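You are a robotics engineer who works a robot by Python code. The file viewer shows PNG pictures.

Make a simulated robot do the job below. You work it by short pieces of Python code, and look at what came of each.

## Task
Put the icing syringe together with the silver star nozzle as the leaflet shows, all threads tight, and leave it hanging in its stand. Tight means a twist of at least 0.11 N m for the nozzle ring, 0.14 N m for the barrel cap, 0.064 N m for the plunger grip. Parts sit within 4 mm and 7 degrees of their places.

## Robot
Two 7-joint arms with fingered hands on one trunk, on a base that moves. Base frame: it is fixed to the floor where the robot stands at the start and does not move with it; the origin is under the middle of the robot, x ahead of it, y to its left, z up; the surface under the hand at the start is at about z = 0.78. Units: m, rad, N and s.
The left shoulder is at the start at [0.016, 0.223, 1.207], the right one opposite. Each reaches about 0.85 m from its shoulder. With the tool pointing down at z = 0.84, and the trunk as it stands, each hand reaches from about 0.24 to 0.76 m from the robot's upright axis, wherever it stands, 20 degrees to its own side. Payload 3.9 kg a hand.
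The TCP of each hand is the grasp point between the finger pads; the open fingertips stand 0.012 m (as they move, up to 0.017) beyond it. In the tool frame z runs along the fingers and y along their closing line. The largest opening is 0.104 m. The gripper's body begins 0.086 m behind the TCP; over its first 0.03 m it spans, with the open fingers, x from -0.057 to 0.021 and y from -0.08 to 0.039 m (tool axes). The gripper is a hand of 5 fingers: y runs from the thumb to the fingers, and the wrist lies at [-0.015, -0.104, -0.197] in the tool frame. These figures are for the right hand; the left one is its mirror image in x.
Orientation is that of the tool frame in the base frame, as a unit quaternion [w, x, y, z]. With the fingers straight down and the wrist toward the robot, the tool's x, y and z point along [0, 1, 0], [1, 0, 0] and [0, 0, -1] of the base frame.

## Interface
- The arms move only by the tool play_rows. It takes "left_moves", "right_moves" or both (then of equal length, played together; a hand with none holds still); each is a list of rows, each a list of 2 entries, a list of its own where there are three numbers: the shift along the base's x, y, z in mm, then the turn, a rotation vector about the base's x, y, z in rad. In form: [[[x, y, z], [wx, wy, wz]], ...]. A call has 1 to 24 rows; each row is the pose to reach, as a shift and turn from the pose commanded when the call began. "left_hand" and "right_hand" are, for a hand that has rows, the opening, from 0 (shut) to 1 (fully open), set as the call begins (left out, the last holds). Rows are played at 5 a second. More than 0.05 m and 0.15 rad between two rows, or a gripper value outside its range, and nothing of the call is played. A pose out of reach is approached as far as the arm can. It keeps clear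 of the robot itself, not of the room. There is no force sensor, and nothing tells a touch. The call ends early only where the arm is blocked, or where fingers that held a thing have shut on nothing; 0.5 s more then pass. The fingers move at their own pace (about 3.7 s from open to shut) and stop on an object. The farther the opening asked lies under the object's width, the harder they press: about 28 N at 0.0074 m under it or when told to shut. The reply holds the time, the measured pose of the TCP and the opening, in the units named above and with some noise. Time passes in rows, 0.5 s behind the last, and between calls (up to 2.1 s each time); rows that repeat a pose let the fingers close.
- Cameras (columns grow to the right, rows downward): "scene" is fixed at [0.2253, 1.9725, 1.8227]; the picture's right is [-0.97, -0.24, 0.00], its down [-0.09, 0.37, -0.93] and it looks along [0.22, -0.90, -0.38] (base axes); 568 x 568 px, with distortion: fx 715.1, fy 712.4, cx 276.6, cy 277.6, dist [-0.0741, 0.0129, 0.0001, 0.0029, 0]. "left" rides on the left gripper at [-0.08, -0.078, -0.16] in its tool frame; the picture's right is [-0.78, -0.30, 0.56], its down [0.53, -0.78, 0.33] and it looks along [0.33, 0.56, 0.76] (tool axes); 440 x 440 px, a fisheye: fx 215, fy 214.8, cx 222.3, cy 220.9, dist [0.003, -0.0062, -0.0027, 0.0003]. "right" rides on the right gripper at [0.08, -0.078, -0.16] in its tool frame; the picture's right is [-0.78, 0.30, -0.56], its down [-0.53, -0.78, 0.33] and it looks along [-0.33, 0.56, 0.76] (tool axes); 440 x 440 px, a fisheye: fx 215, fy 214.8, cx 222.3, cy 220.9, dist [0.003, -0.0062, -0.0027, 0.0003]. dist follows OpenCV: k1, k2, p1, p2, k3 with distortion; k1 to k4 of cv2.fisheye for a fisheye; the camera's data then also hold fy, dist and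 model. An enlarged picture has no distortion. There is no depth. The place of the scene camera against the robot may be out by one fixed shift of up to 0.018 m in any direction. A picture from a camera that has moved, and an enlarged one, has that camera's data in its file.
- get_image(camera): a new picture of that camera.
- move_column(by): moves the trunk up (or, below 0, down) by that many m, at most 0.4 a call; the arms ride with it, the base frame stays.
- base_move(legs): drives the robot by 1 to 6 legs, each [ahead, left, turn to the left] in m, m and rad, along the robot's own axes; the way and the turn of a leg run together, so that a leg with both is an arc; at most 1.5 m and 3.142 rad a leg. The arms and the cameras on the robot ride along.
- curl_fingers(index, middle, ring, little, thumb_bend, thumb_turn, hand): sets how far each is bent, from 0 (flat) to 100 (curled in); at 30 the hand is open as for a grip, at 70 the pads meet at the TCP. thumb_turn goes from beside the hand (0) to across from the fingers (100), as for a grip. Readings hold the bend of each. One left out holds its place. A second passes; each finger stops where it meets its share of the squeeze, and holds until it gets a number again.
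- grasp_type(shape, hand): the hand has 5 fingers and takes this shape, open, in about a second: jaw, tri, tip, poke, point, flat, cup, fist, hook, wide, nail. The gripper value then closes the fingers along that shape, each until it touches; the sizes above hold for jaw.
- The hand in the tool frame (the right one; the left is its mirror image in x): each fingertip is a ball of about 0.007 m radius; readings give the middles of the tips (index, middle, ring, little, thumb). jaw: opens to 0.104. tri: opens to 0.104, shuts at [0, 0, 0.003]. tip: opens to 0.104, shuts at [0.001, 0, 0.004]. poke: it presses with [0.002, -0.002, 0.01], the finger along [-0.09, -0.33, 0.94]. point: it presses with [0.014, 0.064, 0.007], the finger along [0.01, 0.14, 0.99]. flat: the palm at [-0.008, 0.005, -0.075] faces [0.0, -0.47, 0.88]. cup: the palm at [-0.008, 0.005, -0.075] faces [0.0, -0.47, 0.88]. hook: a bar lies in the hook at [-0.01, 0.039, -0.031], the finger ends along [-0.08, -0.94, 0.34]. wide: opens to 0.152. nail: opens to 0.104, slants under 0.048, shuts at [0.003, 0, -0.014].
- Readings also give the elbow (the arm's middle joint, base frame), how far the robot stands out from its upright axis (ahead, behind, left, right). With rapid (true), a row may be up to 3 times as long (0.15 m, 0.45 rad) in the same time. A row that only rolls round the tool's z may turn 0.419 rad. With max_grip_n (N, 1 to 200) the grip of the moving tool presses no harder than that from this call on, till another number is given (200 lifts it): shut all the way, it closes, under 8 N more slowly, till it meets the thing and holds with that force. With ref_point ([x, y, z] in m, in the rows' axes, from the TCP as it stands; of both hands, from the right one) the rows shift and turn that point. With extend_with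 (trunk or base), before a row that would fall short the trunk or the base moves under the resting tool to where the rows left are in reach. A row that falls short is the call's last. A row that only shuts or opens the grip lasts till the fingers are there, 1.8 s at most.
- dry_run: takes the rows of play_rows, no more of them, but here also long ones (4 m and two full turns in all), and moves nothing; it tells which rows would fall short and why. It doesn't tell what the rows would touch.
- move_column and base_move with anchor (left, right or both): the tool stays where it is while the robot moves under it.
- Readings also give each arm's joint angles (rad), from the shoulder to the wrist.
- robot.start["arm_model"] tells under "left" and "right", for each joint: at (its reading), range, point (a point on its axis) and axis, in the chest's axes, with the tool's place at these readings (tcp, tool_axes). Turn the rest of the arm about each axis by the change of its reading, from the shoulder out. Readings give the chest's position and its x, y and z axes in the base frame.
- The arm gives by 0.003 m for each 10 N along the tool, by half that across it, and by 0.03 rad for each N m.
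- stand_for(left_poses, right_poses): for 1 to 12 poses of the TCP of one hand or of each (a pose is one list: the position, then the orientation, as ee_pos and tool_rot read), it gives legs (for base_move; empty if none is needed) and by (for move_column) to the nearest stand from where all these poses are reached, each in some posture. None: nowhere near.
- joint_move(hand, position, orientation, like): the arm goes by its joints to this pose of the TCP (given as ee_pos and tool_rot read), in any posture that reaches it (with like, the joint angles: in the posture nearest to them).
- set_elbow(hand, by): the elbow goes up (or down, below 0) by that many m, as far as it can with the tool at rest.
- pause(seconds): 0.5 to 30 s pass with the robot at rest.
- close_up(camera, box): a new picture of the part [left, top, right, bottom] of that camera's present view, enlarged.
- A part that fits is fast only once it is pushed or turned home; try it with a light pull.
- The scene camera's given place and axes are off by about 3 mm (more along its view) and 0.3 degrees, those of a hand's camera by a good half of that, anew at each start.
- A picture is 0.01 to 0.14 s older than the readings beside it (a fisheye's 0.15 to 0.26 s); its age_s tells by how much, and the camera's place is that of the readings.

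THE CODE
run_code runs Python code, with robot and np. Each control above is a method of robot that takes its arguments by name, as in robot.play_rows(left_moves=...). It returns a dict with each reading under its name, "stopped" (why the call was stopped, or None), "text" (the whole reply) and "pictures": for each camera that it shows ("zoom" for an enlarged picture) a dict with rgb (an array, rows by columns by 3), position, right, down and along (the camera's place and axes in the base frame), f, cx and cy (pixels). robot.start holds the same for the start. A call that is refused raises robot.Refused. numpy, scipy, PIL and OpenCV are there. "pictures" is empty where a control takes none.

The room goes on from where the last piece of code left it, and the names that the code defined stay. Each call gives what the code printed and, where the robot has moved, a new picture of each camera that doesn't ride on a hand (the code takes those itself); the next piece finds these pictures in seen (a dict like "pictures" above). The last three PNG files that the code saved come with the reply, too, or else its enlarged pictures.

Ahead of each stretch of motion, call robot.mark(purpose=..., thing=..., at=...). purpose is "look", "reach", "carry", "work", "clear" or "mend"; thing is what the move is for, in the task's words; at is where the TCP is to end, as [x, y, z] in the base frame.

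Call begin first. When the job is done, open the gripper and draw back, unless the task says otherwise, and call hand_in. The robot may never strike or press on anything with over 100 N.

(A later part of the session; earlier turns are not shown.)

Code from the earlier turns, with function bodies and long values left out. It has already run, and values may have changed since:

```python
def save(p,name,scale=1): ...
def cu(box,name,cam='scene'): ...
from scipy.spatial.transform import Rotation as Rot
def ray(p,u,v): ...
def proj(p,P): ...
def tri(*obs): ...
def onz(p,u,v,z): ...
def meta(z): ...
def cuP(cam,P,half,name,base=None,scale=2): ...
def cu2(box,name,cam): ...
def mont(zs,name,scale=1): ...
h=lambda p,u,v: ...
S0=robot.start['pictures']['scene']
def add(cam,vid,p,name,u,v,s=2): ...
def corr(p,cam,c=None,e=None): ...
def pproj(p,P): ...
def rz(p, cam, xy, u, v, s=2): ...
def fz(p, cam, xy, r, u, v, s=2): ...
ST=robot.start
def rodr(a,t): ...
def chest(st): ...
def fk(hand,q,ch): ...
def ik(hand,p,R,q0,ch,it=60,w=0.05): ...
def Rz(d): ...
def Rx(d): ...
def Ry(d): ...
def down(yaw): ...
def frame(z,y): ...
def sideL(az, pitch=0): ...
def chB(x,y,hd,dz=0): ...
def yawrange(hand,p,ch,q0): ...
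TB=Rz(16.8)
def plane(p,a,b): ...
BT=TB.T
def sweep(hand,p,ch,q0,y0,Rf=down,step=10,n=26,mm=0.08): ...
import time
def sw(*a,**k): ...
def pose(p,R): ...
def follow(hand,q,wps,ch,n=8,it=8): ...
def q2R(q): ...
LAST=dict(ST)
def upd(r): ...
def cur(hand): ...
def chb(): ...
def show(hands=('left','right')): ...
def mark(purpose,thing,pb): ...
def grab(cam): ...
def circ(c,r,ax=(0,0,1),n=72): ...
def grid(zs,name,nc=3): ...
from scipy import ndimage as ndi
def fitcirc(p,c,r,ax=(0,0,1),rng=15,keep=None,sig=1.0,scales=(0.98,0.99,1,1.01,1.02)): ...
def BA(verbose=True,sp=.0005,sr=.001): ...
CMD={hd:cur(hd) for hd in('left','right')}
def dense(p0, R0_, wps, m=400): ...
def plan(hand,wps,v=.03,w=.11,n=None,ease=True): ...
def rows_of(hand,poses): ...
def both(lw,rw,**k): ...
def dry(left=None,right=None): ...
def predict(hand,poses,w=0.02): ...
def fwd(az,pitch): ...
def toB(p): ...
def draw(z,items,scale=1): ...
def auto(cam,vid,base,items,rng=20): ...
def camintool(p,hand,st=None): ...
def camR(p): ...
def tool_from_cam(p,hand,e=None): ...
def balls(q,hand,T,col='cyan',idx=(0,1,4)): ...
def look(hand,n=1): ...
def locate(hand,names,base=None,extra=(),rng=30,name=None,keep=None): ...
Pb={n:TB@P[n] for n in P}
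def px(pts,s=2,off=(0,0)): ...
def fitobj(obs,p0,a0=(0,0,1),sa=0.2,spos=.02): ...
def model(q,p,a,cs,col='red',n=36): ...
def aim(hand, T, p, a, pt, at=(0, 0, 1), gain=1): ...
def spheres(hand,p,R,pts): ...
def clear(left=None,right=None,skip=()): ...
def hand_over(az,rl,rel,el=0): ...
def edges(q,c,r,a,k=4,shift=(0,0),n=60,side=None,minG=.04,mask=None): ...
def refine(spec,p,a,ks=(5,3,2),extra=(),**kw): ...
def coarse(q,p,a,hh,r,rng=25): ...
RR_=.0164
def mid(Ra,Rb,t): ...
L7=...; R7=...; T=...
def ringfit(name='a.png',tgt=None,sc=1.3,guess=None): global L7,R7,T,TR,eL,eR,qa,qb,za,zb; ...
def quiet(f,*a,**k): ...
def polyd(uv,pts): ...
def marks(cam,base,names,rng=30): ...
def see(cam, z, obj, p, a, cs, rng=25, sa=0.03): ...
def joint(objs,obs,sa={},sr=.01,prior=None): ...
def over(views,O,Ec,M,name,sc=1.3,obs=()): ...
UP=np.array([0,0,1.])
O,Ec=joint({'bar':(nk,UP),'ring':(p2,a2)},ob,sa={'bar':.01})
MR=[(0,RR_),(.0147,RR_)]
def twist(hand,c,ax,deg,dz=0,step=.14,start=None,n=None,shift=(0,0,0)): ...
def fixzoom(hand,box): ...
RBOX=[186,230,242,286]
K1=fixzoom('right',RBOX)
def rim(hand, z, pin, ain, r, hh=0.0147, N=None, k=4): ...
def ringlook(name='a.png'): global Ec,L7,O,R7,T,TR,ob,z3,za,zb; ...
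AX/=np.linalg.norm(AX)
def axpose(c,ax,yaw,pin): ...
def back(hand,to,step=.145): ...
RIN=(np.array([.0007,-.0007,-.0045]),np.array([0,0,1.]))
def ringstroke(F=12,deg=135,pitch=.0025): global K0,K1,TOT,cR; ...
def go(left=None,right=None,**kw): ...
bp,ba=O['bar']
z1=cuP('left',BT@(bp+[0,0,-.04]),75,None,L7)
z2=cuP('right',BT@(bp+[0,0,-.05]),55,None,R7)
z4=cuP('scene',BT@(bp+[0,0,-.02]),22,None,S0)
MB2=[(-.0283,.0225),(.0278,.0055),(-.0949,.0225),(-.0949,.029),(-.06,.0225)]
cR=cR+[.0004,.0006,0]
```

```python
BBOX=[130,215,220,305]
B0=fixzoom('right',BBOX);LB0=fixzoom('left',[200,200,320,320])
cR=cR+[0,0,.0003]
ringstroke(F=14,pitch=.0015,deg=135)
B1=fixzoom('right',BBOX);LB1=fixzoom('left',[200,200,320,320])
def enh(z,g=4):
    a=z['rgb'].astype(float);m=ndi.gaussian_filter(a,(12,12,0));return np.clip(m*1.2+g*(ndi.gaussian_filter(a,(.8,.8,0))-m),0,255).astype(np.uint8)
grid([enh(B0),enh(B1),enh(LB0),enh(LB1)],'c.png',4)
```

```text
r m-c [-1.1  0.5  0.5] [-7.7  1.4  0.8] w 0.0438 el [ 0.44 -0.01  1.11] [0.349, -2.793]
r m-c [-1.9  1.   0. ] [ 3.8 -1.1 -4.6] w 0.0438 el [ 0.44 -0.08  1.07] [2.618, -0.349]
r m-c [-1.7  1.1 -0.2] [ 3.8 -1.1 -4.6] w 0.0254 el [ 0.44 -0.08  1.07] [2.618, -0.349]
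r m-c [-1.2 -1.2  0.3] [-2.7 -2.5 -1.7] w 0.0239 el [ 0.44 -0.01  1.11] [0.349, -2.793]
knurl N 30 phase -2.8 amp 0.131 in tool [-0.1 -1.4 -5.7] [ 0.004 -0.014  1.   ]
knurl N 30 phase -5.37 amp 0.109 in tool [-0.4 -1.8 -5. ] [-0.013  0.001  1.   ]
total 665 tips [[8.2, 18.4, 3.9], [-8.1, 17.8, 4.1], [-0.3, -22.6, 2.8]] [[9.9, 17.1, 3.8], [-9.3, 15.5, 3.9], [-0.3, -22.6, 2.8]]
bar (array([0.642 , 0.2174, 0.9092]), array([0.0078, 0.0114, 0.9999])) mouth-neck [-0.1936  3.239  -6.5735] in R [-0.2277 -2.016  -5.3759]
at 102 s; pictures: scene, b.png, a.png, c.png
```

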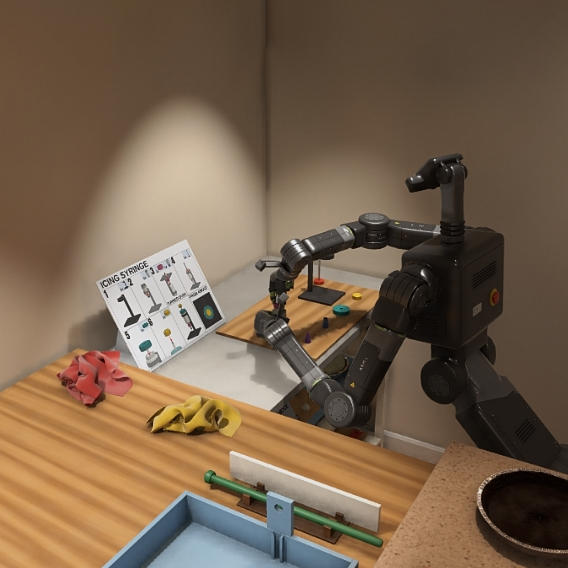

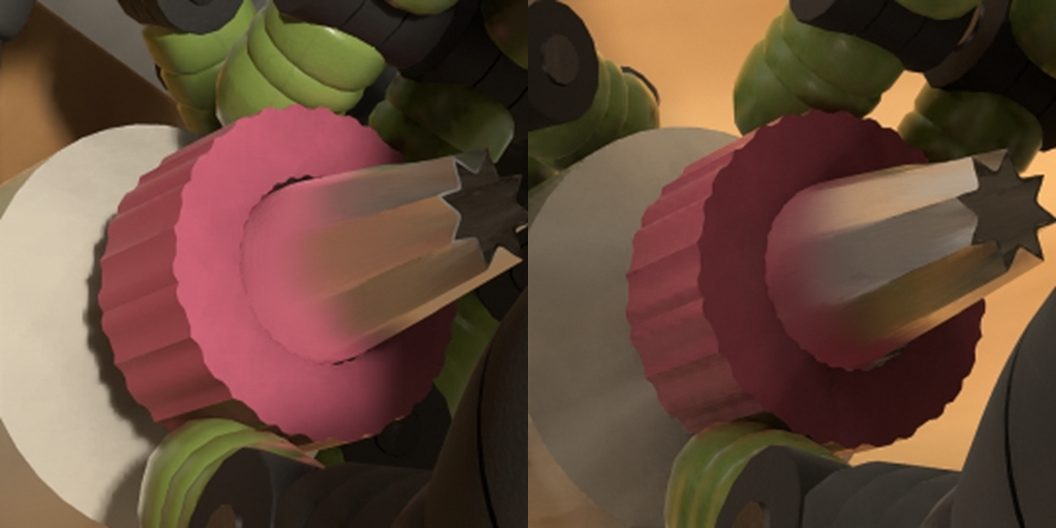

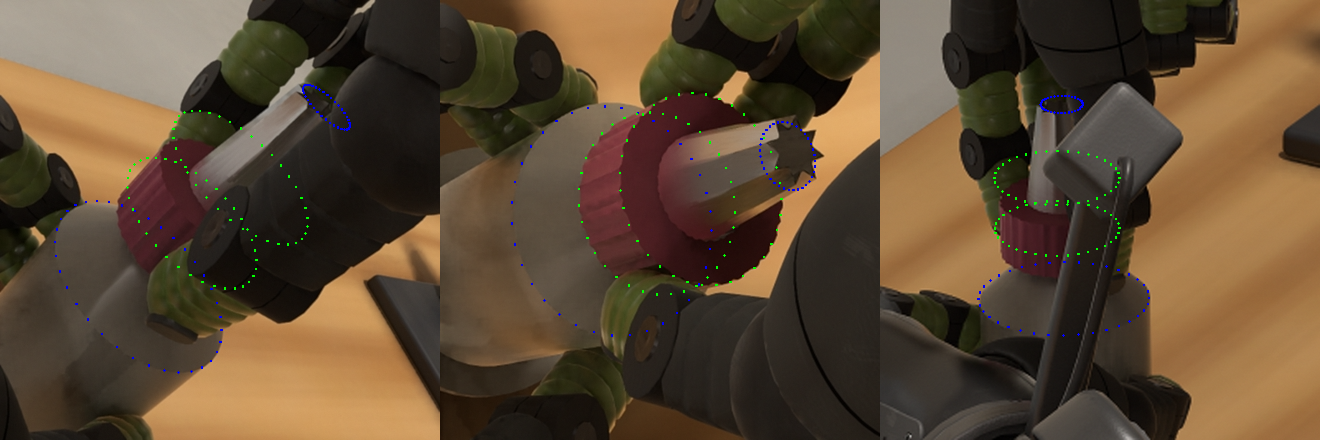

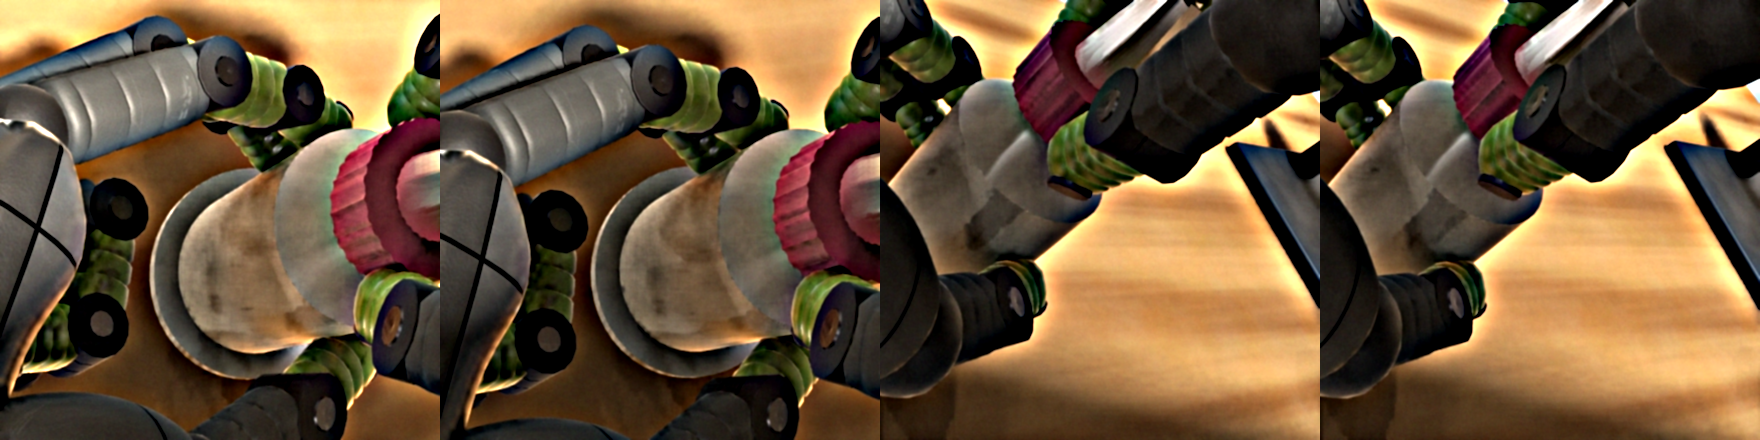

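```python
O={'bar':(np.array([0.6426,0.2191,0.9099]),np.array([0.0081,0.01,0.9999])),'ring':(np.array([0.6426,0.219,0.9105]),-np.array([0.0081,0.01,0.9999]))}
def depth1(z):
    q=toB(corr(z,'left'));bp,ba=O['bar']
    p=quiet(coarse,q,bp,ba,-.0283,.0225);p,a=quiet(refine,[(q,-.0283,.0225,1)],p,ba,sa=.002,spos=.001);return q,p,a
LK0=fixzoom('left',[270,200,315,245])
go(right=twist('right',cR,AX,-5,0,n=2))
K2=fixzoom('right',RBOX);LK1=fixzoom('left',[270,200,315,245])
rim('right',K1,*RIN,RR_);rim('right',K2,*RIN,RR_);print((np.array(LAST['right_fingertips'])[[0,1,4]]*1000).round(1).tolist())
grid([K1,K2,LK0,LK1],'a.png',4)
```

```text
r m-c [-0.8 -0.6  0.3] [-6.3  0.2  2.6] w 0.0239 el [0.43 0.   1.11] [0.175, -2.793]
knurl N 30 phase -5.37 amp 0.109 in tool [-0.4 -1.8 -5. ] [-0.013  0.001  1.   ]
knurl N 30 phase -5.4 amp 0.109 in tool [-0.3 -2.  -5.7] [-0.009 -0.011  1.   ]
[[9.9, 17.1, 3.8], [-9.3, 15.5, 3.9], [-0.3, -22.6, 2.8]]
at 103 s; pictures: scene, a.png
```

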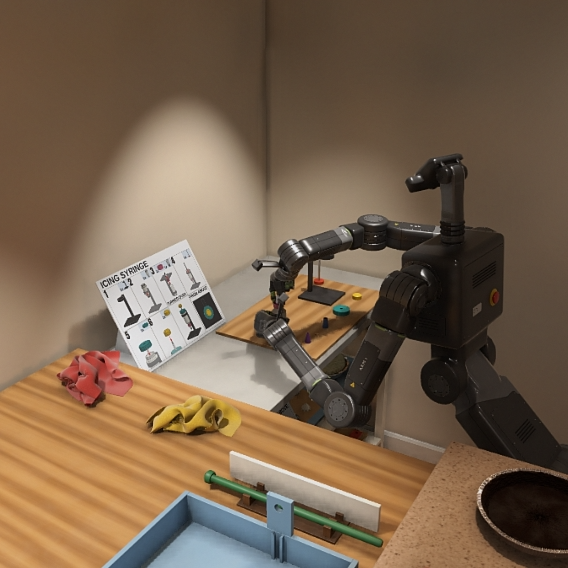

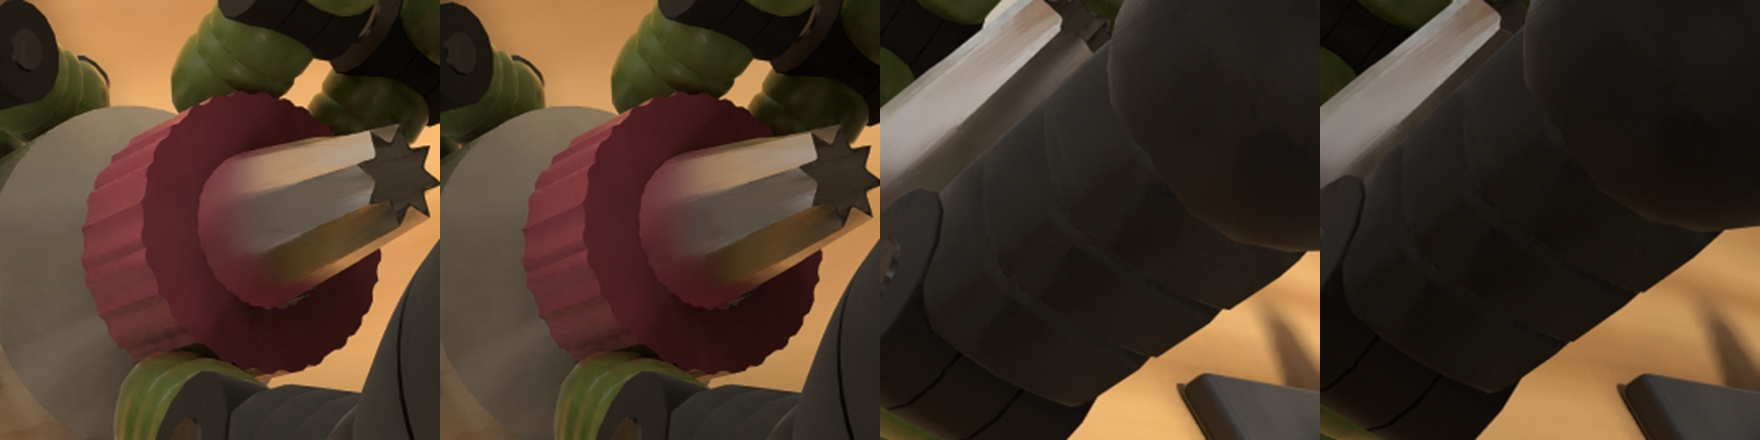

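```python
LBOX=[235,205,305,275]
def ringdepth(z):
    q,p,a=depth1(z);im=z['rgb'].astype(float);pk=ndi.gaussian_filter(((im[...,0]>1.55*im[...,1])&(im[...,2]>.95*im[...,1])).astype(float),.8)
    best=[]
    for hh in np.arange(-.02,-.008,.0001):
        X=circ(p+a*hh,.0161,a,90);k=((X-(p+a*hh))*(q['position']-X)).sum(1)>0;X=X[k]
        f=lambda Y:ndi.map_coordinates(pk,pproj(q,Y)[:,::-1].T,order=1)
        best.append((np.clip(f(X+a*.0002)-f(X-a*.0002),0,1).sum(),hh))
    print('mouth depth',round(max(best)[1]*1000,1),round(max(best)[0],1))
ringdepth(LB0);ringdepth(LB1)
def ringlook(name='a.png'):
    global LB1,B1
    LB1=fixzoom('left',[200,200,320,320]);ringdepth(LB1);B1=fixzoom('right',BBOX)
    mont([LB1,enh(B1),cuP('scene',BT@O['bar'][0],16,None,S0)],name)
ringstroke(F=14,pitch=.0015,deg=135)
```

```text
mouth depth -13.9 8.3
mouth depth -14.6 7.7
r m-c [-0.7 -0.7  0.1] [-6.3  0.2  2.6] w 0.0437 el [0.43 0.   1.11] [0.175, -2.793]
r m-c [-1.5 -1.7 -0.4] [ 5.4  1.2 -2.4] w 0.0437 el [ 0.44 -0.08  1.07] [2.618, -0.349]
r m-c [-1.4 -1.6 -0.6] [ 5.4  1.2 -4.6] w 0.0249 el [ 0.44 -0.08  1.07] [2.618, -0.349]
r m-c [-0.9  0.1  1.4] [-6.7 -7.5  0.8] w 0.0216 el [ 0.44 -0.01  1.11] [0.349, -2.793]
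knurl N 30 phase 2.79 amp 0.107 in tool [ 0.5  0.  -6.4] [-0.003 -0.022  1.   ]
knurl N 21 phase -1.96 amp 0.073 in tool [-1.5 -2.5 -6.5] [-0.006 -0.016  1.   ]
total 800 tips [[8.6, 20.3, 4.1], [-8.1, 18.5, 2.8], [-0.5, -21.4, 3.2]] [[8.5, 18.5, 3.7], [-8.7, 11.4, 1.8], [-2.2, -17.3, 2.3]]
mouth depth -14.9 3.0
at 114 s; pictures: scene, b.png, a.png
```

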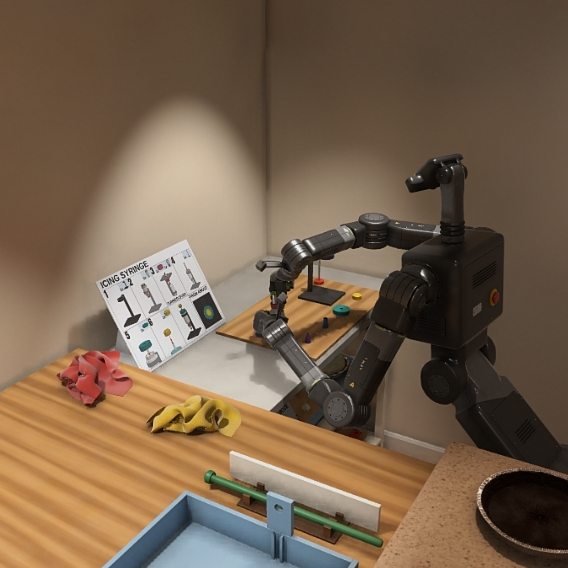

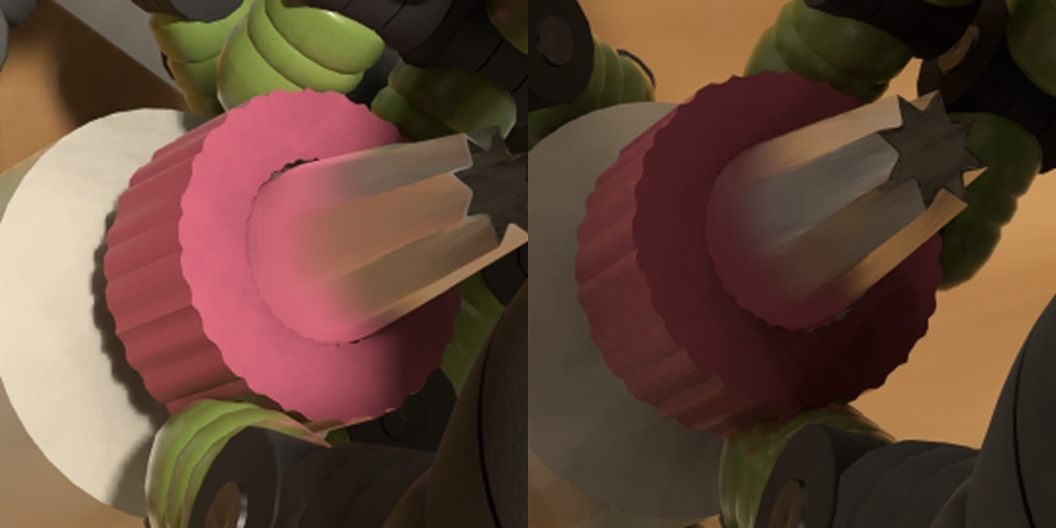

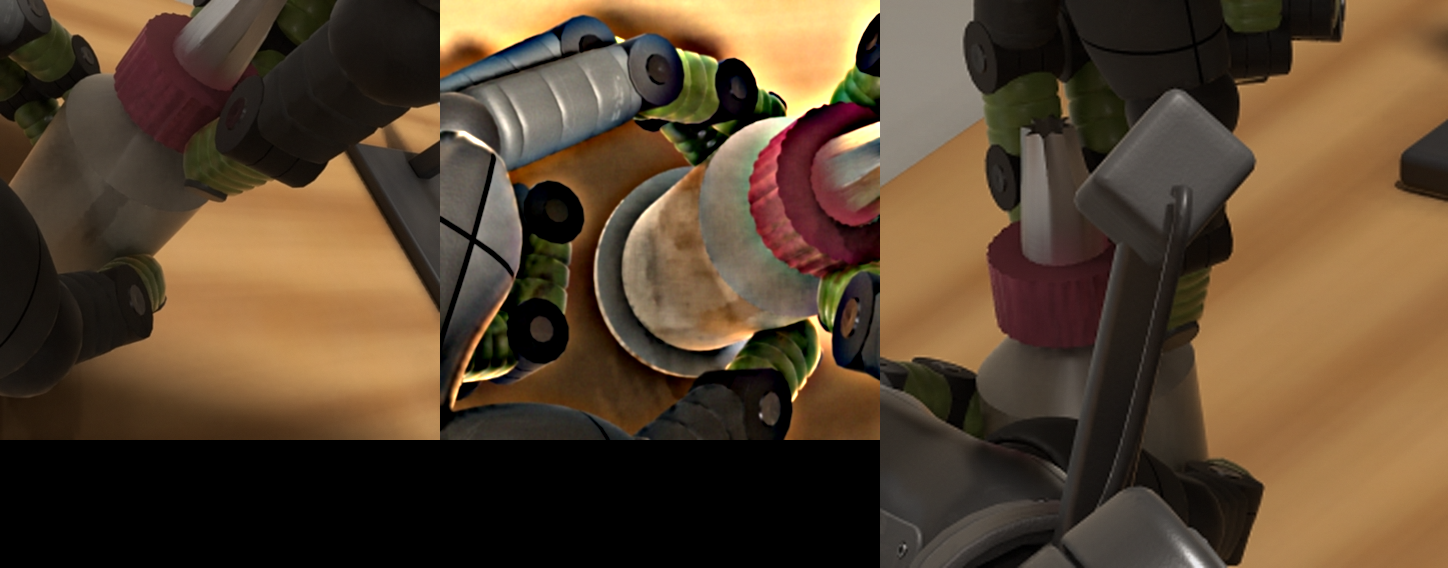

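```python
show()
L7=grab('left');R7=grab('right');bp,ba=O['bar']
z1=cuP('left',BT@(bp+[0,0.005,-.025]),75,None,L7);z2=cuP('right',BT@(bp+[0,0.005,-.03]),55,None,R7);z4=cuP('scene',BT@(bp+[0,0,-.02]),22,None,S0)
def br(z,g=1.7): return np.clip(z['rgb'].astype(float)*g,0,255).astype(np.uint8)
mont([br(z1),br(z2)],'a.png',2)
```

```text
t 114.3 stopped None base [0.1553, 0.1305, -0.458] chest [0.1111 0.175  1.1056]
left p [0.6446 0.2211 0.8546] z [ 0.031 -0.941 -0.338] y [ 0.999  0.034 -0.005] w 0.036 elbow [0.267 0.514 0.811]
   q [0.236, 0.452, -0.101, 1.911, 1.117, -0.794, 0.768] bend [54.0, 55.0, 100.0, 100.0, 55.0, 100.0]
   tips [[-9.2, 26.8, 3.7], [9.2, 27.2, 3.3], [25.9, -3.5, -65.2], [37.0, -6.0, -71.2], [-1.3, -26.0, 1.6]]
right p [0.644  0.215  0.9019] z [ 0.001 -0.012 -1.   ] y [ 0.767 -0.642  0.008] w 0.0216 elbow [ 0.439 -0.008  1.109]
   q [1.702, -0.244, -1.611, 1.173, 0.997, -1.775, 1.89] bend [61.0, 69.0, 100.0, 100.0, 62.0, 100.0]
   tips [[8.5, 18.5, 3.7], [-8.7, 11.4, 1.8], [-25.2, -4.8, -64.3], [-36.8, -5.9, -70.3], [-2.2, -17.3, 2.3]]
at 114 s; pictures: a.png
```

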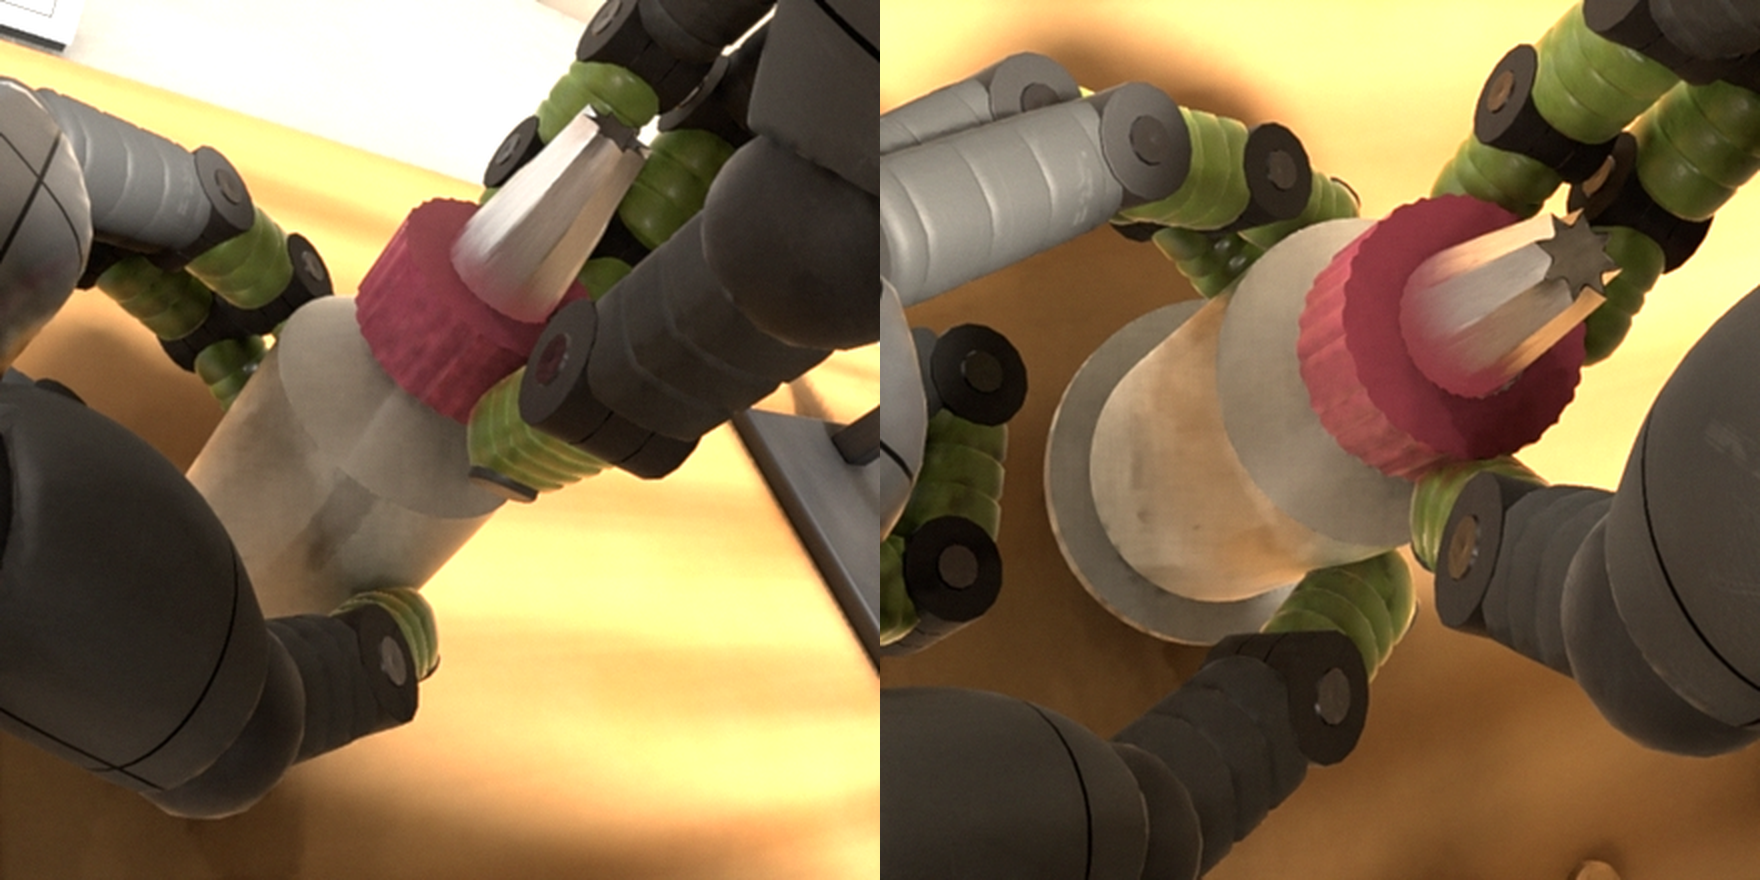

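```python
o2=(880,0)
ob=marks('left',L7,['cap','grip','stand'])+[
('left',z1,'bar',-.0283,.0225,px([(330,296),(295,312),(278,350),(290,400),(330,455),(390,502),(450,517),(495,507)])),
('right',z2,'bar',-.0283,.0225,px([(1360,219),(1295,235),(1240,285),(1216,370),(1232,450),(1285,515),(1350,540),(1400,530)],off=o2)),
('right',z2,'bar',-.0949,.029,px([(1200,299),(1130,322),(1075,385),(1051,470),(1075,560),(1135,620),(1200,637)],off=o2)),
('left',z1,'bar',.0278,0,px([616,133])),('right',z2,'bar',.0278,0,px([1578,255],off=o2)),
('left',z1,'ring',0,RR_,px([(478,205),(440,198),(410,215),(412,255),(445,305),(490,338),(525,347),(590,300)])),
('left',z1,'ring',.0147,RR_,px([(356,305),(366,345),(400,387),(440,414),(465,422)])),
('right',z2,'ring',0,RR_,px([(1515,213),(1460,195),(1395,213),(1350,265),(1343,340),(1380,410),(1445,452),(1510,453),(1565,415),(1586,355)],off=o2)),
('right',z2,'ring',.0147,RR_,px([(1310,290),(1297,345),(1312,410),(1355,457),(1405,479)],off=o2))]
O,Ec=joint({'bar':(bp+[0,.006,0],[0,.08,1]),'ring':(bp+[0,.006,0],[0,-.08,-1])},ob,sa={'bar':.1,'ring':.1},sr=.004)
over([('left',z1),('right',z2),('scene',z4)],O,Ec,{'bar':MB2,'ring':MR},'a.png',1.2)
TR=tool_from_cam(R7,'right',Ec['right']);T=tool_from_cam(L7,'left',Ec['left']);bp,ba=O['bar']
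d=(O['ring'][0]+O['ring'][1]*.0147-bp);print('mouth depth',d@ba*1000,(d-ba*(d@ba))*1000,'ring in R',TR[1].T@(O['ring'][0]-TR[0])*1000,'barrel in L',T[1].T@(bp-ba*.055-T[0])*1000,'foot',bp-ba*.114)
```

```text
bar [0.6479 0.2234 0.9093] [0.064 0.099 0.993]
ring [0.6477 0.2235 0.91  ] [-0.076 -0.094 -0.993]
  rad {'bar22.5': 22.38, 'bar29.0': 28.99, 'ring16.4': 16.4} {'left': [1.6, 0.3, -0.3, 0.6, 1.5, 1.5], 'right': [-2.1, -2.5, -1.3, 0.1, 0.0, -0.2]}
  rms [('l', 'cap', 0.2), ('l', 'grip', 0.2), ('l', 'stand', 0.2), ('l', 'bar', 0.6), ('r', 'bar', 2.4), ('r', 'bar', 1.0), ('l', 'bar', 0.5), ('r', 'bar', 0.2), ('l', 'ring', 1.5), ('l', 'ring', 1.1), ('r', 'ring', 0.8), ('r', 'ring', 0.6)]
mouth depth -14.016450216674695 [-0.4313  0.0476  0.0231] ring in R [ 7.3235 -1.8554 -6.5726] barrel in L [0.5351 0.0865 1.945 ] foot [0.6406 0.2121 0.7961]
at 114 s; pictures: a.png
```

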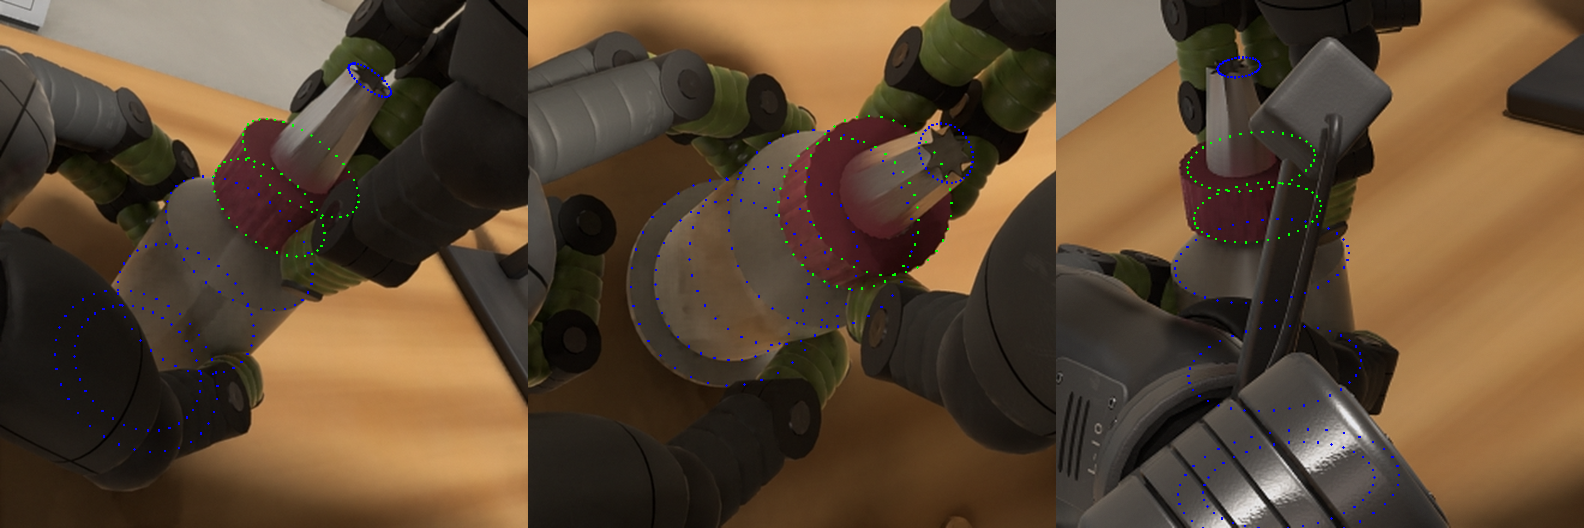

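```python
jl0=np.array(LAST['left_joint angles']);jr0=np.array(LAST['right_joint angles']);T0=T;La0=L7;Ra0=R7;Sa0=cuP('scene',BT@np.array([.645,.22,.91]),40,None,S0)
go(right=[CMD['right']],right_hand=.5)
print(np.array(LAST['left_joint angles'])-jl0,np.array(LAST['right_joint angles'])-jr0)
Sa1=cuP('scene',BT@np.array([.645,.22,.91]),40,None,S0)
L7=grab('left');R7=grab('right')
z1=cuP('left',BT@(bp+[0,0.0,-.025]),75,None,L7);z2=cuP('right',BT@(bp+[0,0.0,-.03]),55,None,R7)
mont([br(z1),br(z2)],'a.png',2);mont([Sa0,Sa1],'b.png');show(['left'])
```

```text
r m-c [-0.5  0.4 -0.3] [-3.3 -5.3 -1.1] w 0.0518 el [ 0.44 -0.01  1.11] [0.349, -2.793]
[-0.006 -0.005 -0.004  0.007 -0.01   0.002  0.005] [-0.002 -0.006  0.    -0.011  0.001  0.003 -0.003]
t 115.9 stopped None base [0.1552, 0.1305, -0.458] chest [0.1111 0.1747 1.1056]
left p [0.6408 0.2173 0.8551] z [ 0.03  -0.939 -0.342] y [ 0.999  0.033 -0.001] w 0.0356 elbow [0.265 0.513 0.808]
   q [0.23, 0.447, -0.105, 1.918, 1.107, -0.792, 0.773] bend [56.0, 56.0, 100.0, 100.0, 56.0, 100.0]
   tips [[-9.3, 24.7, 4.1], [7.5, 25.9, 4.2], [25.9, -3.5, -65.2], [37.0, -6.0, -71.2], [1.1, -28.7, 3.1]]
at 116 s; pictures: scene, a.png, b.png
```

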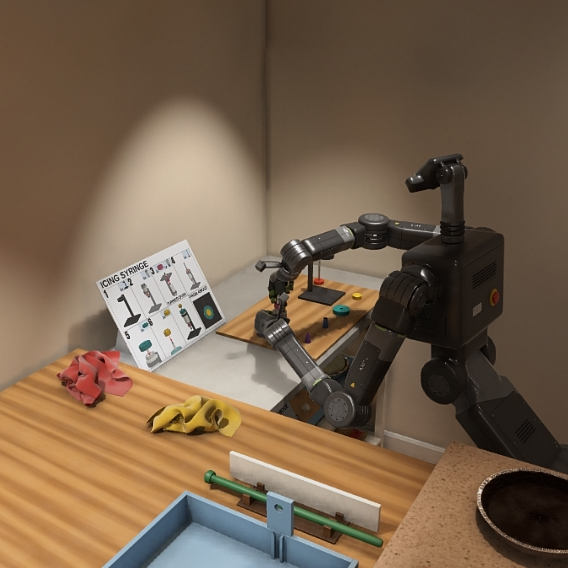

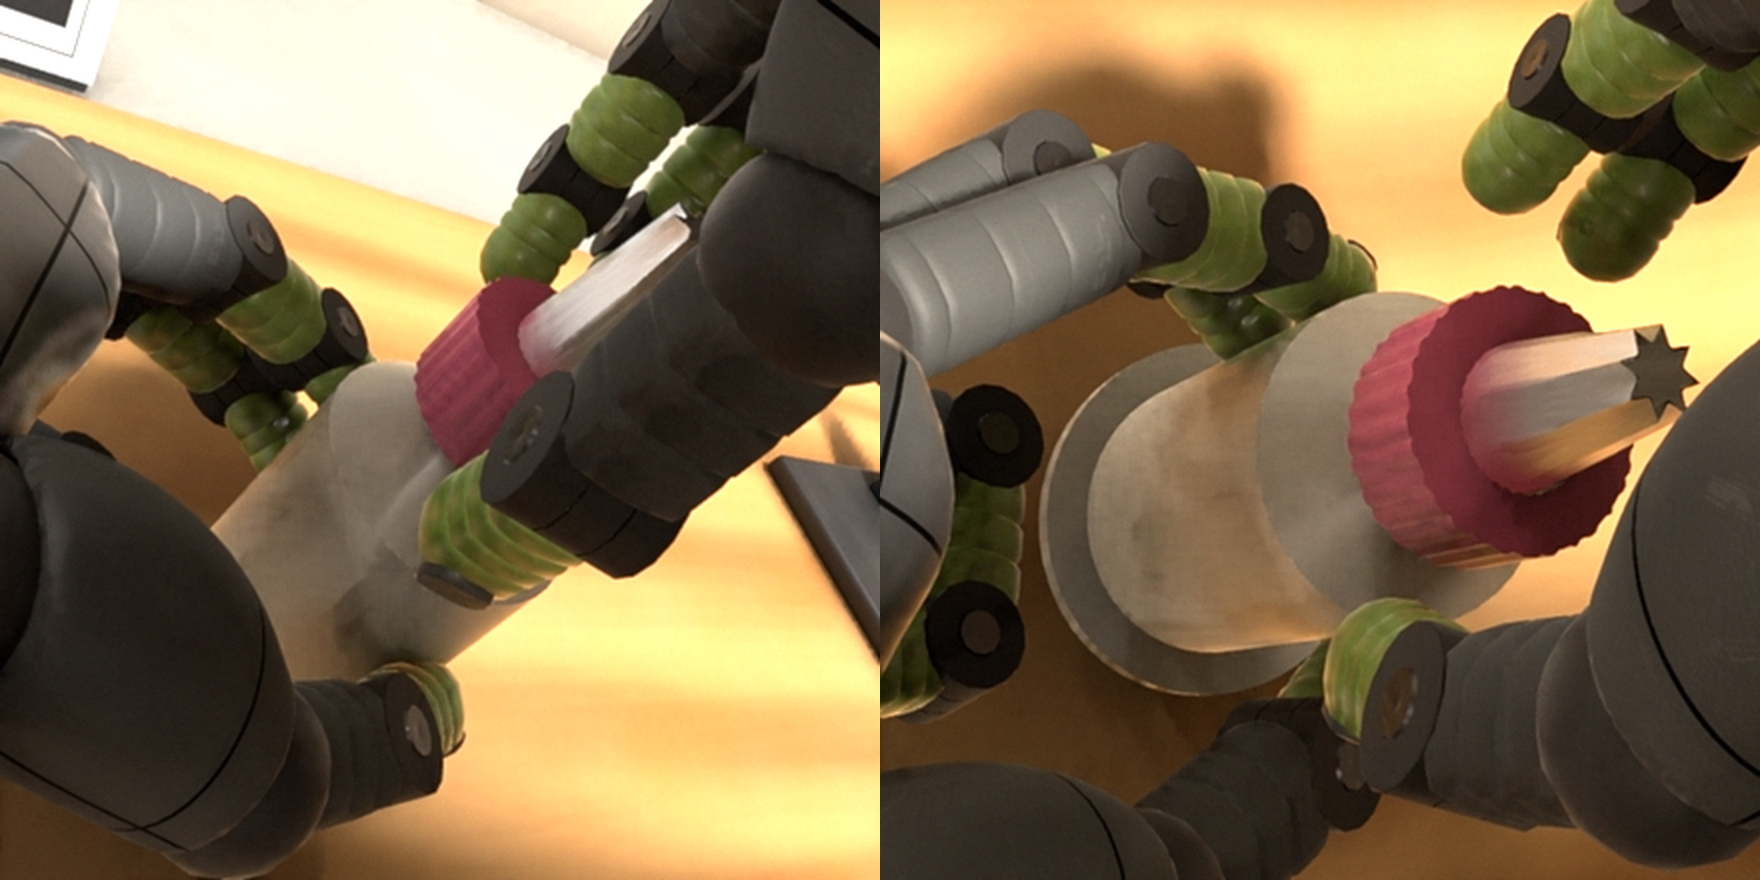

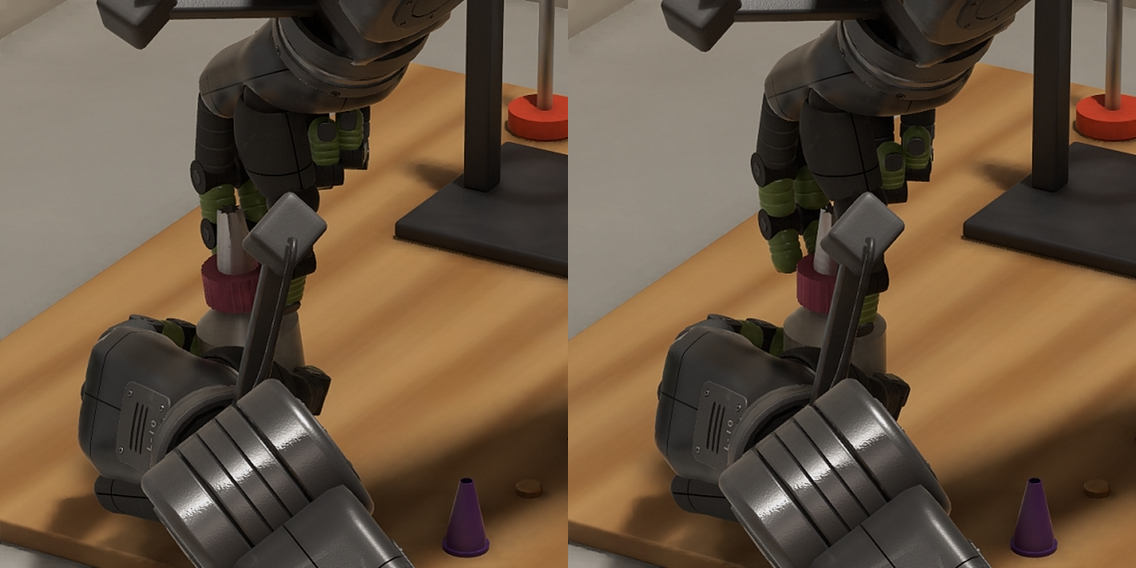

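```python
bp0=np.array([.640,.215,.908])
ob=marks('left',L7,['cap','grip','stand'])+see('left',z1,'bar',bp0,UP,[(-.0283,.0225,1)])+see('right',z2,'bar',bp0,UP,[(-.0283,.0225,1)])+see('right',z2,'bar',bp0,UP,[(0,RR_)])+see('right',z2,'bar',bp0,UP,[(-.0949,.029,1)])+[('right',z2,'bar',.0278,0,px([1662,375],off=o2)),
 ('left',z1,'bar',0,RR_,px([(550,285),(515,278),(483,292),(482,335),(515,378)])),('left',z1,'bar',-.0147,RR_,px([(416,375),(425,425),(452,465)]))]
O,Ec=joint({'bar':(bp0,UP)},ob,sa={'bar':.05},sr=.004)
over([('left',z1),('right',z2)],O,Ec,{'bar':MB2+[(0,RR_),(-.0147,RR_)]},'a.png',1.2)
T=tool_from_cam(L7,'left',Ec['left']);bp,ba=O['bar'];BL=.1140
BIN=(T[1].T@(bp-ba*BL-T[0]),T[1].T@ba);print('mouth in L',BIN)
qLn=np.array(LAST['left_joint angles']);qRn=np.array(LAST['right_joint angles']);ch=chb()
pL,RLc=CMD['left'];pR,RRc=CMD['right'];sd=Pb['stand'];print(sd)
def ho2(x):
    RL=Rot.from_rotvec(x[3:6]).as_matrix()@RLc;M=x[:3];a=RL@BIN[1]
    RH=frame(a,[1,0,0.5]);RH=RH@Rot.from_rotvec([0,0,x[6]]).as_matrix()
    return (M-RL@BIN[0],RL),(M+a*.002,RH)
def cost(x,v=False):
    l,r_=ho2(x)
    a=follow('left',qLn,[(pL+[0,0,.08],RLc),l,((.62,-.0,.95),sideL(-65,8))],ch,n=4,it=4);b=follow('right',qRn,[(pR+[0,0,.06],RRc),(r_[0]-r_[1][:,2]*.04,r_[1]),(sd+[0,0,.18],down(30))],ch,n=4,it=4)
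    if v: print(np.round(a[1:],2),np.round(b[1:],2))
    w=r_[0]+r_[1]@[-.015,-.104,-.24]
    return a[1]+b[1]+200*(a[3]+b[3])+10*max(0,.35-a[2])+10*max(0,.1-b[2])+100*max(0,1.03-w[2])+100*max(0,1.0-l[0][2])
from scipy.optimize import minimize
x0=np.r_[.60,.10,1.05,Rot.from_matrix(Rz(25)@RLc@Rot.from_rotvec(np.array([0,.6,.8])*-1.7).as_matrix()@RLc.T).as_rotvec(),0]
t0=time.time();print(cost(x0,True),ho2(x0)[1][1][:,2])
s=minimize(cost,x0,method='Nelder-Mead',options=dict(initial_simplex=[x0]+[x0+np.eye(7)[i]*(.04 if i<3 else .3) for i in range(7)],maxfev=350))
XH=s.x;print(XH,cost(XH,True),time.time()-t0);print(ho2(XH))
```

```text
bar [0.637  0.2183 0.9103] [-0.009  0.007  1.   ]
  rad {'bar16.4': 16.41, 'bar22.5': 22.49, 'bar29.0': 29.01} {'left': [2.0, 1.6, 0.2, 5.3, 2.5, 3.1], 'right': [0.1, 0.2, -4.6, -0.1, -0.0, 0.1]}
  rms [('l', 'cap', 0.2), ('l', 'grip', 0.3), ('l', 'stand', 0.7), ('l', 'bar', 1.0), ('r', 'bar', 0.5), ('r', 'bar', 0.4), ('r', 'bar', 0.3), ('r', 'bar', 3.3), ('l', 'bar', 2.1), ('l', 'bar', 0.5)]
mouth in L (array([ 0.0557, -0.0044,  0.018 ]), array([-0.9386, -0.005 , -0.3449]))
[ 0.6551 -0.1212  0.9598]
[3.97 0.   0.03 0.25 0.78] [ 6.05  0.1   0.   -0.34  0.96]
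22.422245896760128 [ 0.1189  0.9921 -0.0408]
[3.86 0.35 0.   0.33 0.8 ] [ 5.62  0.1   0.   -0.28  0.99]
[ 0.7934  0.1484  1.2296 -1.0891  0.7417  0.4812 -0.086 ] 9.480080837876605 6.16621994972229
((array([0.8153, 0.2011, 1.243 ]), array([[-0.5218,  0.6451,  0.5582],
       [-0.7245,  0.0103, -0.6892],
       [-0.4504, -0.7641,  0.4619]])), (array([0.794 , 0.1502, 1.2301]), array([[-0.5153,  0.805 ,  0.2941],
       [-0.0832, -0.3885,  0.9177],
       [ 0.853 ,  0.4484,  0.2672]])))
at 116 s; pictures: a.png
```

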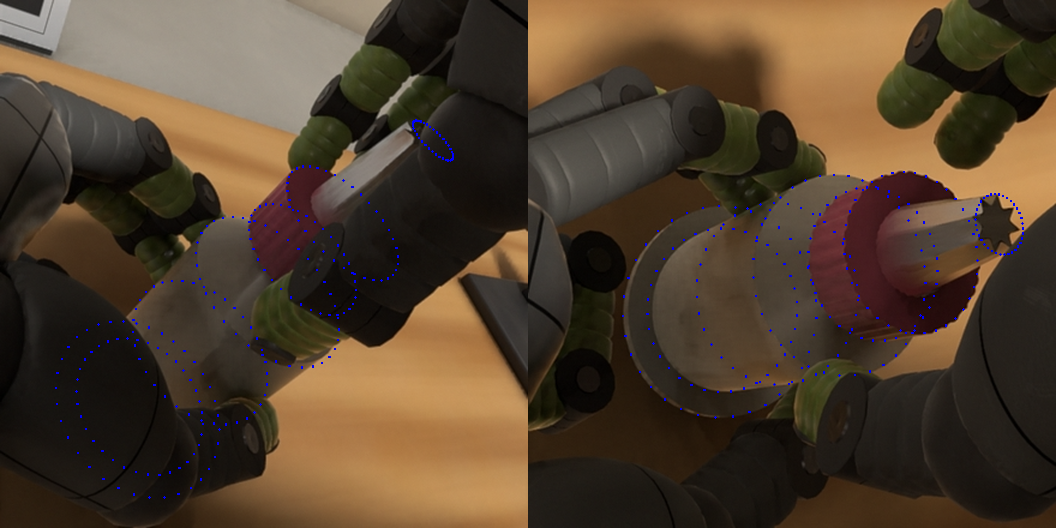

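```python
def ho3(M,az,el,rl,rr):
    a=np.array([np.cos(np.radians(el))*np.cos(np.radians(az)),np.cos(np.radians(el))*np.sin(np.radians(az)),np.sin(np.radians(el))])
    F=frame(a,[1,0,0]);Fl=frame(BIN[1],[0,0,1])
    RL=F@Rot.from_rotvec([0,0,np.radians(-rl)]).as_matrix()@Fl.T   # rl: left tool z raised above the forward direction
    RH=F@Rot.from_rotvec([0,0,np.radians(-rr)]).as_matrix()
    return (np.array(M)-RL@BIN[0],RL),(np.array(M)+a*.002,RH)
res=[]
for M in[(.64,.10,1.08)]:
  for az in(60,80,100):
    for el in(-10,10,25):
      for rl in(-20,10,40):
        l,r_=ho3(M,az,el,rl,40)
        a=follow('left',qLn,[(pL+[0,0,.08],RLc),l],ch,n=6,it=5);b=follow('right',qRn,[(pR+[0,0,.06],RRc),(r_[0]-r_[1][:,2]*.04,r_[1])],ch,n=6,it=5)
        print(az,el,rl,'L',np.round(a[1:],2),a[0].round(1),'R',np.round(b[1:],2),b[0].round(1))
```

```text
60 -10 -20 L [2.92 0.   0.07 0.3  0.82] [ 1.  -0.1  0.   1.9  0.6 -2.   3. ] R [ 3.3   0.31  0.   -0.31  0.99] [ 1.1  0.8 -1.1  2.1 -0.7 -0.4  2.6]
60 -10 10 L [2.46 0.18 0.   0.3  0.81] [ 0.7 -0.2  0.   2.1  0.5 -1.6  2.8] R [ 3.3   0.31  0.   -0.31  0.99] [ 1.1  0.8 -1.1  2.1 -0.7 -0.4  2.6]
60 -10 40 L [1.87 0.11 0.   0.28 0.79] [ 0.4 -0.3  0.   2.1  0.8 -0.9  2.3] R [ 3.3   0.31  0.   -0.31  0.99] [ 1.1  0.8 -1.1  2.1 -0.7 -0.4  2.6]
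60 10 -20 L [3.2  0.   0.15 0.32 0.82] [ 1.3 -0.1 -0.2  1.7  0.5 -2.   3. ] R [ 3.78  0.    0.08 -0.3   0.93] [ 0.9  0.7 -1.   2.  -1.2 -0.5  3. ]
60 10 10 L [2.65 0.02 0.   0.29 0.82] [ 0.9 -0.2 -0.1  2.1  0.3 -2.   2.7] R [ 3.78  0.    0.08 -0.3   0.93] [ 0.9  0.7 -1.   2.  -1.2 -0.5  3. ]
60 10 40 L [2.   0.24 0.   0.31 0.81] [ 0.6 -0.2 -0.   2.1  0.5 -1.3  2.4] R [ 3.78  0.    0.08 -0.3   0.93] [ 0.9  0.7 -1.   2.  -1.2 -0.5  3. ]
60 25 -20 L [3.31 0.   0.23 0.22 0.81] [ 1.4 -0.4 -0.1  1.6 -0.2 -2.   2.6] R [ 3.91  0.    0.2  -0.28  0.9 ] [ 0.8  0.6 -1.1  1.9 -1.5 -0.7  3. ]
60 25 10 L [2.79 0.   0.06 0.28 0.82] [ 1.1 -0.2 -0.2  2.   0.1 -2.   2.6] R [ 3.91  0.    0.2  -0.28  0.9 ] [ 0.8  0.6 -1.1  1.9 -1.5 -0.7  3. ]
60 25 40 L [2.14 0.29 0.   0.32 0.81] [ 0.8 -0.1 -0.1  2.1  0.4 -1.6  2.4] R [ 3.91  0.    0.2  -0.28  0.9 ] [ 0.8  0.6 -1.1  1.9 -1.5 -0.7  3. ]
80 -10 -20 L [3.22 0.   0.12 0.22 0.81] [ 1.  -0.4  0.1  2.  -0.  -2.   3. ] R [ 3.02  0.35  0.   -0.31  1.01] [ 1.2  0.8 -1.2  1.8  0.4  0.3  1.8]
80 -10 10 L [2.85 0.   0.01 0.23 0.79] [ 0.6 -0.4 -0.1  2.3 -0.  -1.7  2.9] R [ 3.02  0.35  0.   -0.31  1.01] [ 1.2  0.8 -1.2  1.8  0.4  0.3  1.8]
80 -10 40 L [2.37 0.   0.03 0.25 0.78] [ 0.2 -0.4 -0.1  2.2  0.2 -0.8  2.5] R [ 3.02  0.35  0.   -0.31  1.01] [ 1.2  0.8 -1.2  1.8  0.4  0.3  1.8]
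80 10 -20 L [3.39 0.   0.19 0.22 0.81] [ 1.2 -0.4  0.   1.9 -0.5 -2.   2.7] R [ 3.94  0.37  0.   -0.29  0.86] [ 0.7  0.4 -0.5  1.7 -0.4  0.4  2.4]
80 10 10 L [2.92 0.   0.01 0.23 0.8 ] [ 0.8 -0.4 -0.2  2.2 -0.3 -1.9  2.7] R [ 3.94  0.37  0.   -0.29  0.86] [ 0.7  0.4 -0.5  1.7 -0.4  0.4  2.4]
80 10 40 L [2.31 0.   0.01 0.24 0.79] [ 0.4 -0.4 -0.1  2.3  0.  -1.1  2.4] R [ 3.94  0.37  0.   -0.29  0.86] [ 0.7  0.4 -0.5  1.7 -0.4  0.4  2.4]
80 25 -20 L [3.62 0.   0.21 0.22 0.81] [ 1.2 -0.4 -0.   1.8 -0.9 -2.   2.4] R [ 4.88  0.11  0.   -0.28  0.81] [ 0.5  0.  -0.2  1.6 -0.8  0.6  2.6]
80 25 10 L [3.   0.   0.01 0.22 0.8 ] [ 0.9 -0.4 -0.2  2.1 -0.4 -2.   2.6] R [ 4.88  0.11  0.   -0.28  0.81] [ 0.5  0.  -0.2  1.6 -0.8  0.6  2.6]
80 25 40 L [2.32 0.   0.   0.24 0.79] [ 0.5 -0.4 -0.2  2.3 -0.1 -1.4  2.3] R [ 4.88  0.11  0.   -0.28  0.81] [ 0.5  0.  -0.2  1.6 -0.8  0.6  2.6]
100 -10 -20 L [3.51 0.   0.18 0.22 0.79] [ 1.  -0.4 -0.   2.1 -0.6 -2.   3. ] R [ 4.62  0.4   0.   -0.29  0.95] [ 1.1  0.5 -0.7  1.4  2.4 -0.9 -0.3]
100 -10 10 L [3.31 0.   0.09 0.23 0.78] [ 0.6 -0.4 -0.3  2.2 -0.6 -1.6  3. ] R [ 4.62  0.4   0.   -0.29  0.95] [ 1.1  0.5 -0.7  1.4  2.4 -0.9 -0.3]
100 -10 40 L [2.99 0.   0.12 0.26 0.78] [ 0.1 -0.4 -0.3  2.2 -0.5 -0.6  2.7] R [ 4.62  0.4   0.   -0.29  0.95] [ 1.1  0.5 -0.7  1.4  2.4 -0.9 -0.3]
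100 10 -20 L [3.66 0.   0.19 0.22 0.79] [ 1.1 -0.4 -0.1  1.9 -0.9 -2.   2.9] R [ 3.68  0.42  0.   -0.29  1.01] [ 1.3  0.6 -1.5  1.3  0.7  1.   1.9]
100 10 10 L [3.49 0.   0.02 0.23 0.78] [ 0.7 -0.4 -0.4  2.2 -0.7 -1.8  3. ] R [ 3.68  0.42  0.   -0.29  1.01] [ 1.3  0.6 -1.5  1.3  0.7  1.   1.9]
100 10 40 L [3.06 0.   0.05 0.25 0.78] [ 0.2 -0.4 -0.4  2.2 -0.7 -0.9  2.7] R [ 3.68  0.42  0.   -0.29  1.01] [ 1.3  0.6 -1.5  1.3  0.7  1.   1.9]
100 25 -20 L [3.77 0.   0.19 0.22 0.79] [ 1.1 -0.4 -0.2  1.8 -1.1 -2.   2.7] R [ 4.08  0.44  0.   -0.28  0.89] [ 0.9  0.3 -0.7  1.2  0.1  0.9  2.2]
100 25 10 L [3.48 0.   0.03 0.22 0.79] [ 0.8 -0.4 -0.5  2.1 -0.8 -1.9  2.8] R [ 4.08  0.44  0.   -0.28  0.89] [ 0.9  0.3 -0.7  1.2  0.1  0.9  2.2]
100 25 40 L [2.86 0.   0.02 0.24 0.78] [ 0.3 -0.4 -0.4  2.3 -0.6 -1.1  2.5] R [ 4.08  0.44  0.   -0.28  0.89] [ 0.9  0.3 -0.7  1.2  0.1  0.9  2.2]
at 116 s; pictures: none, as the robot has not moved
```

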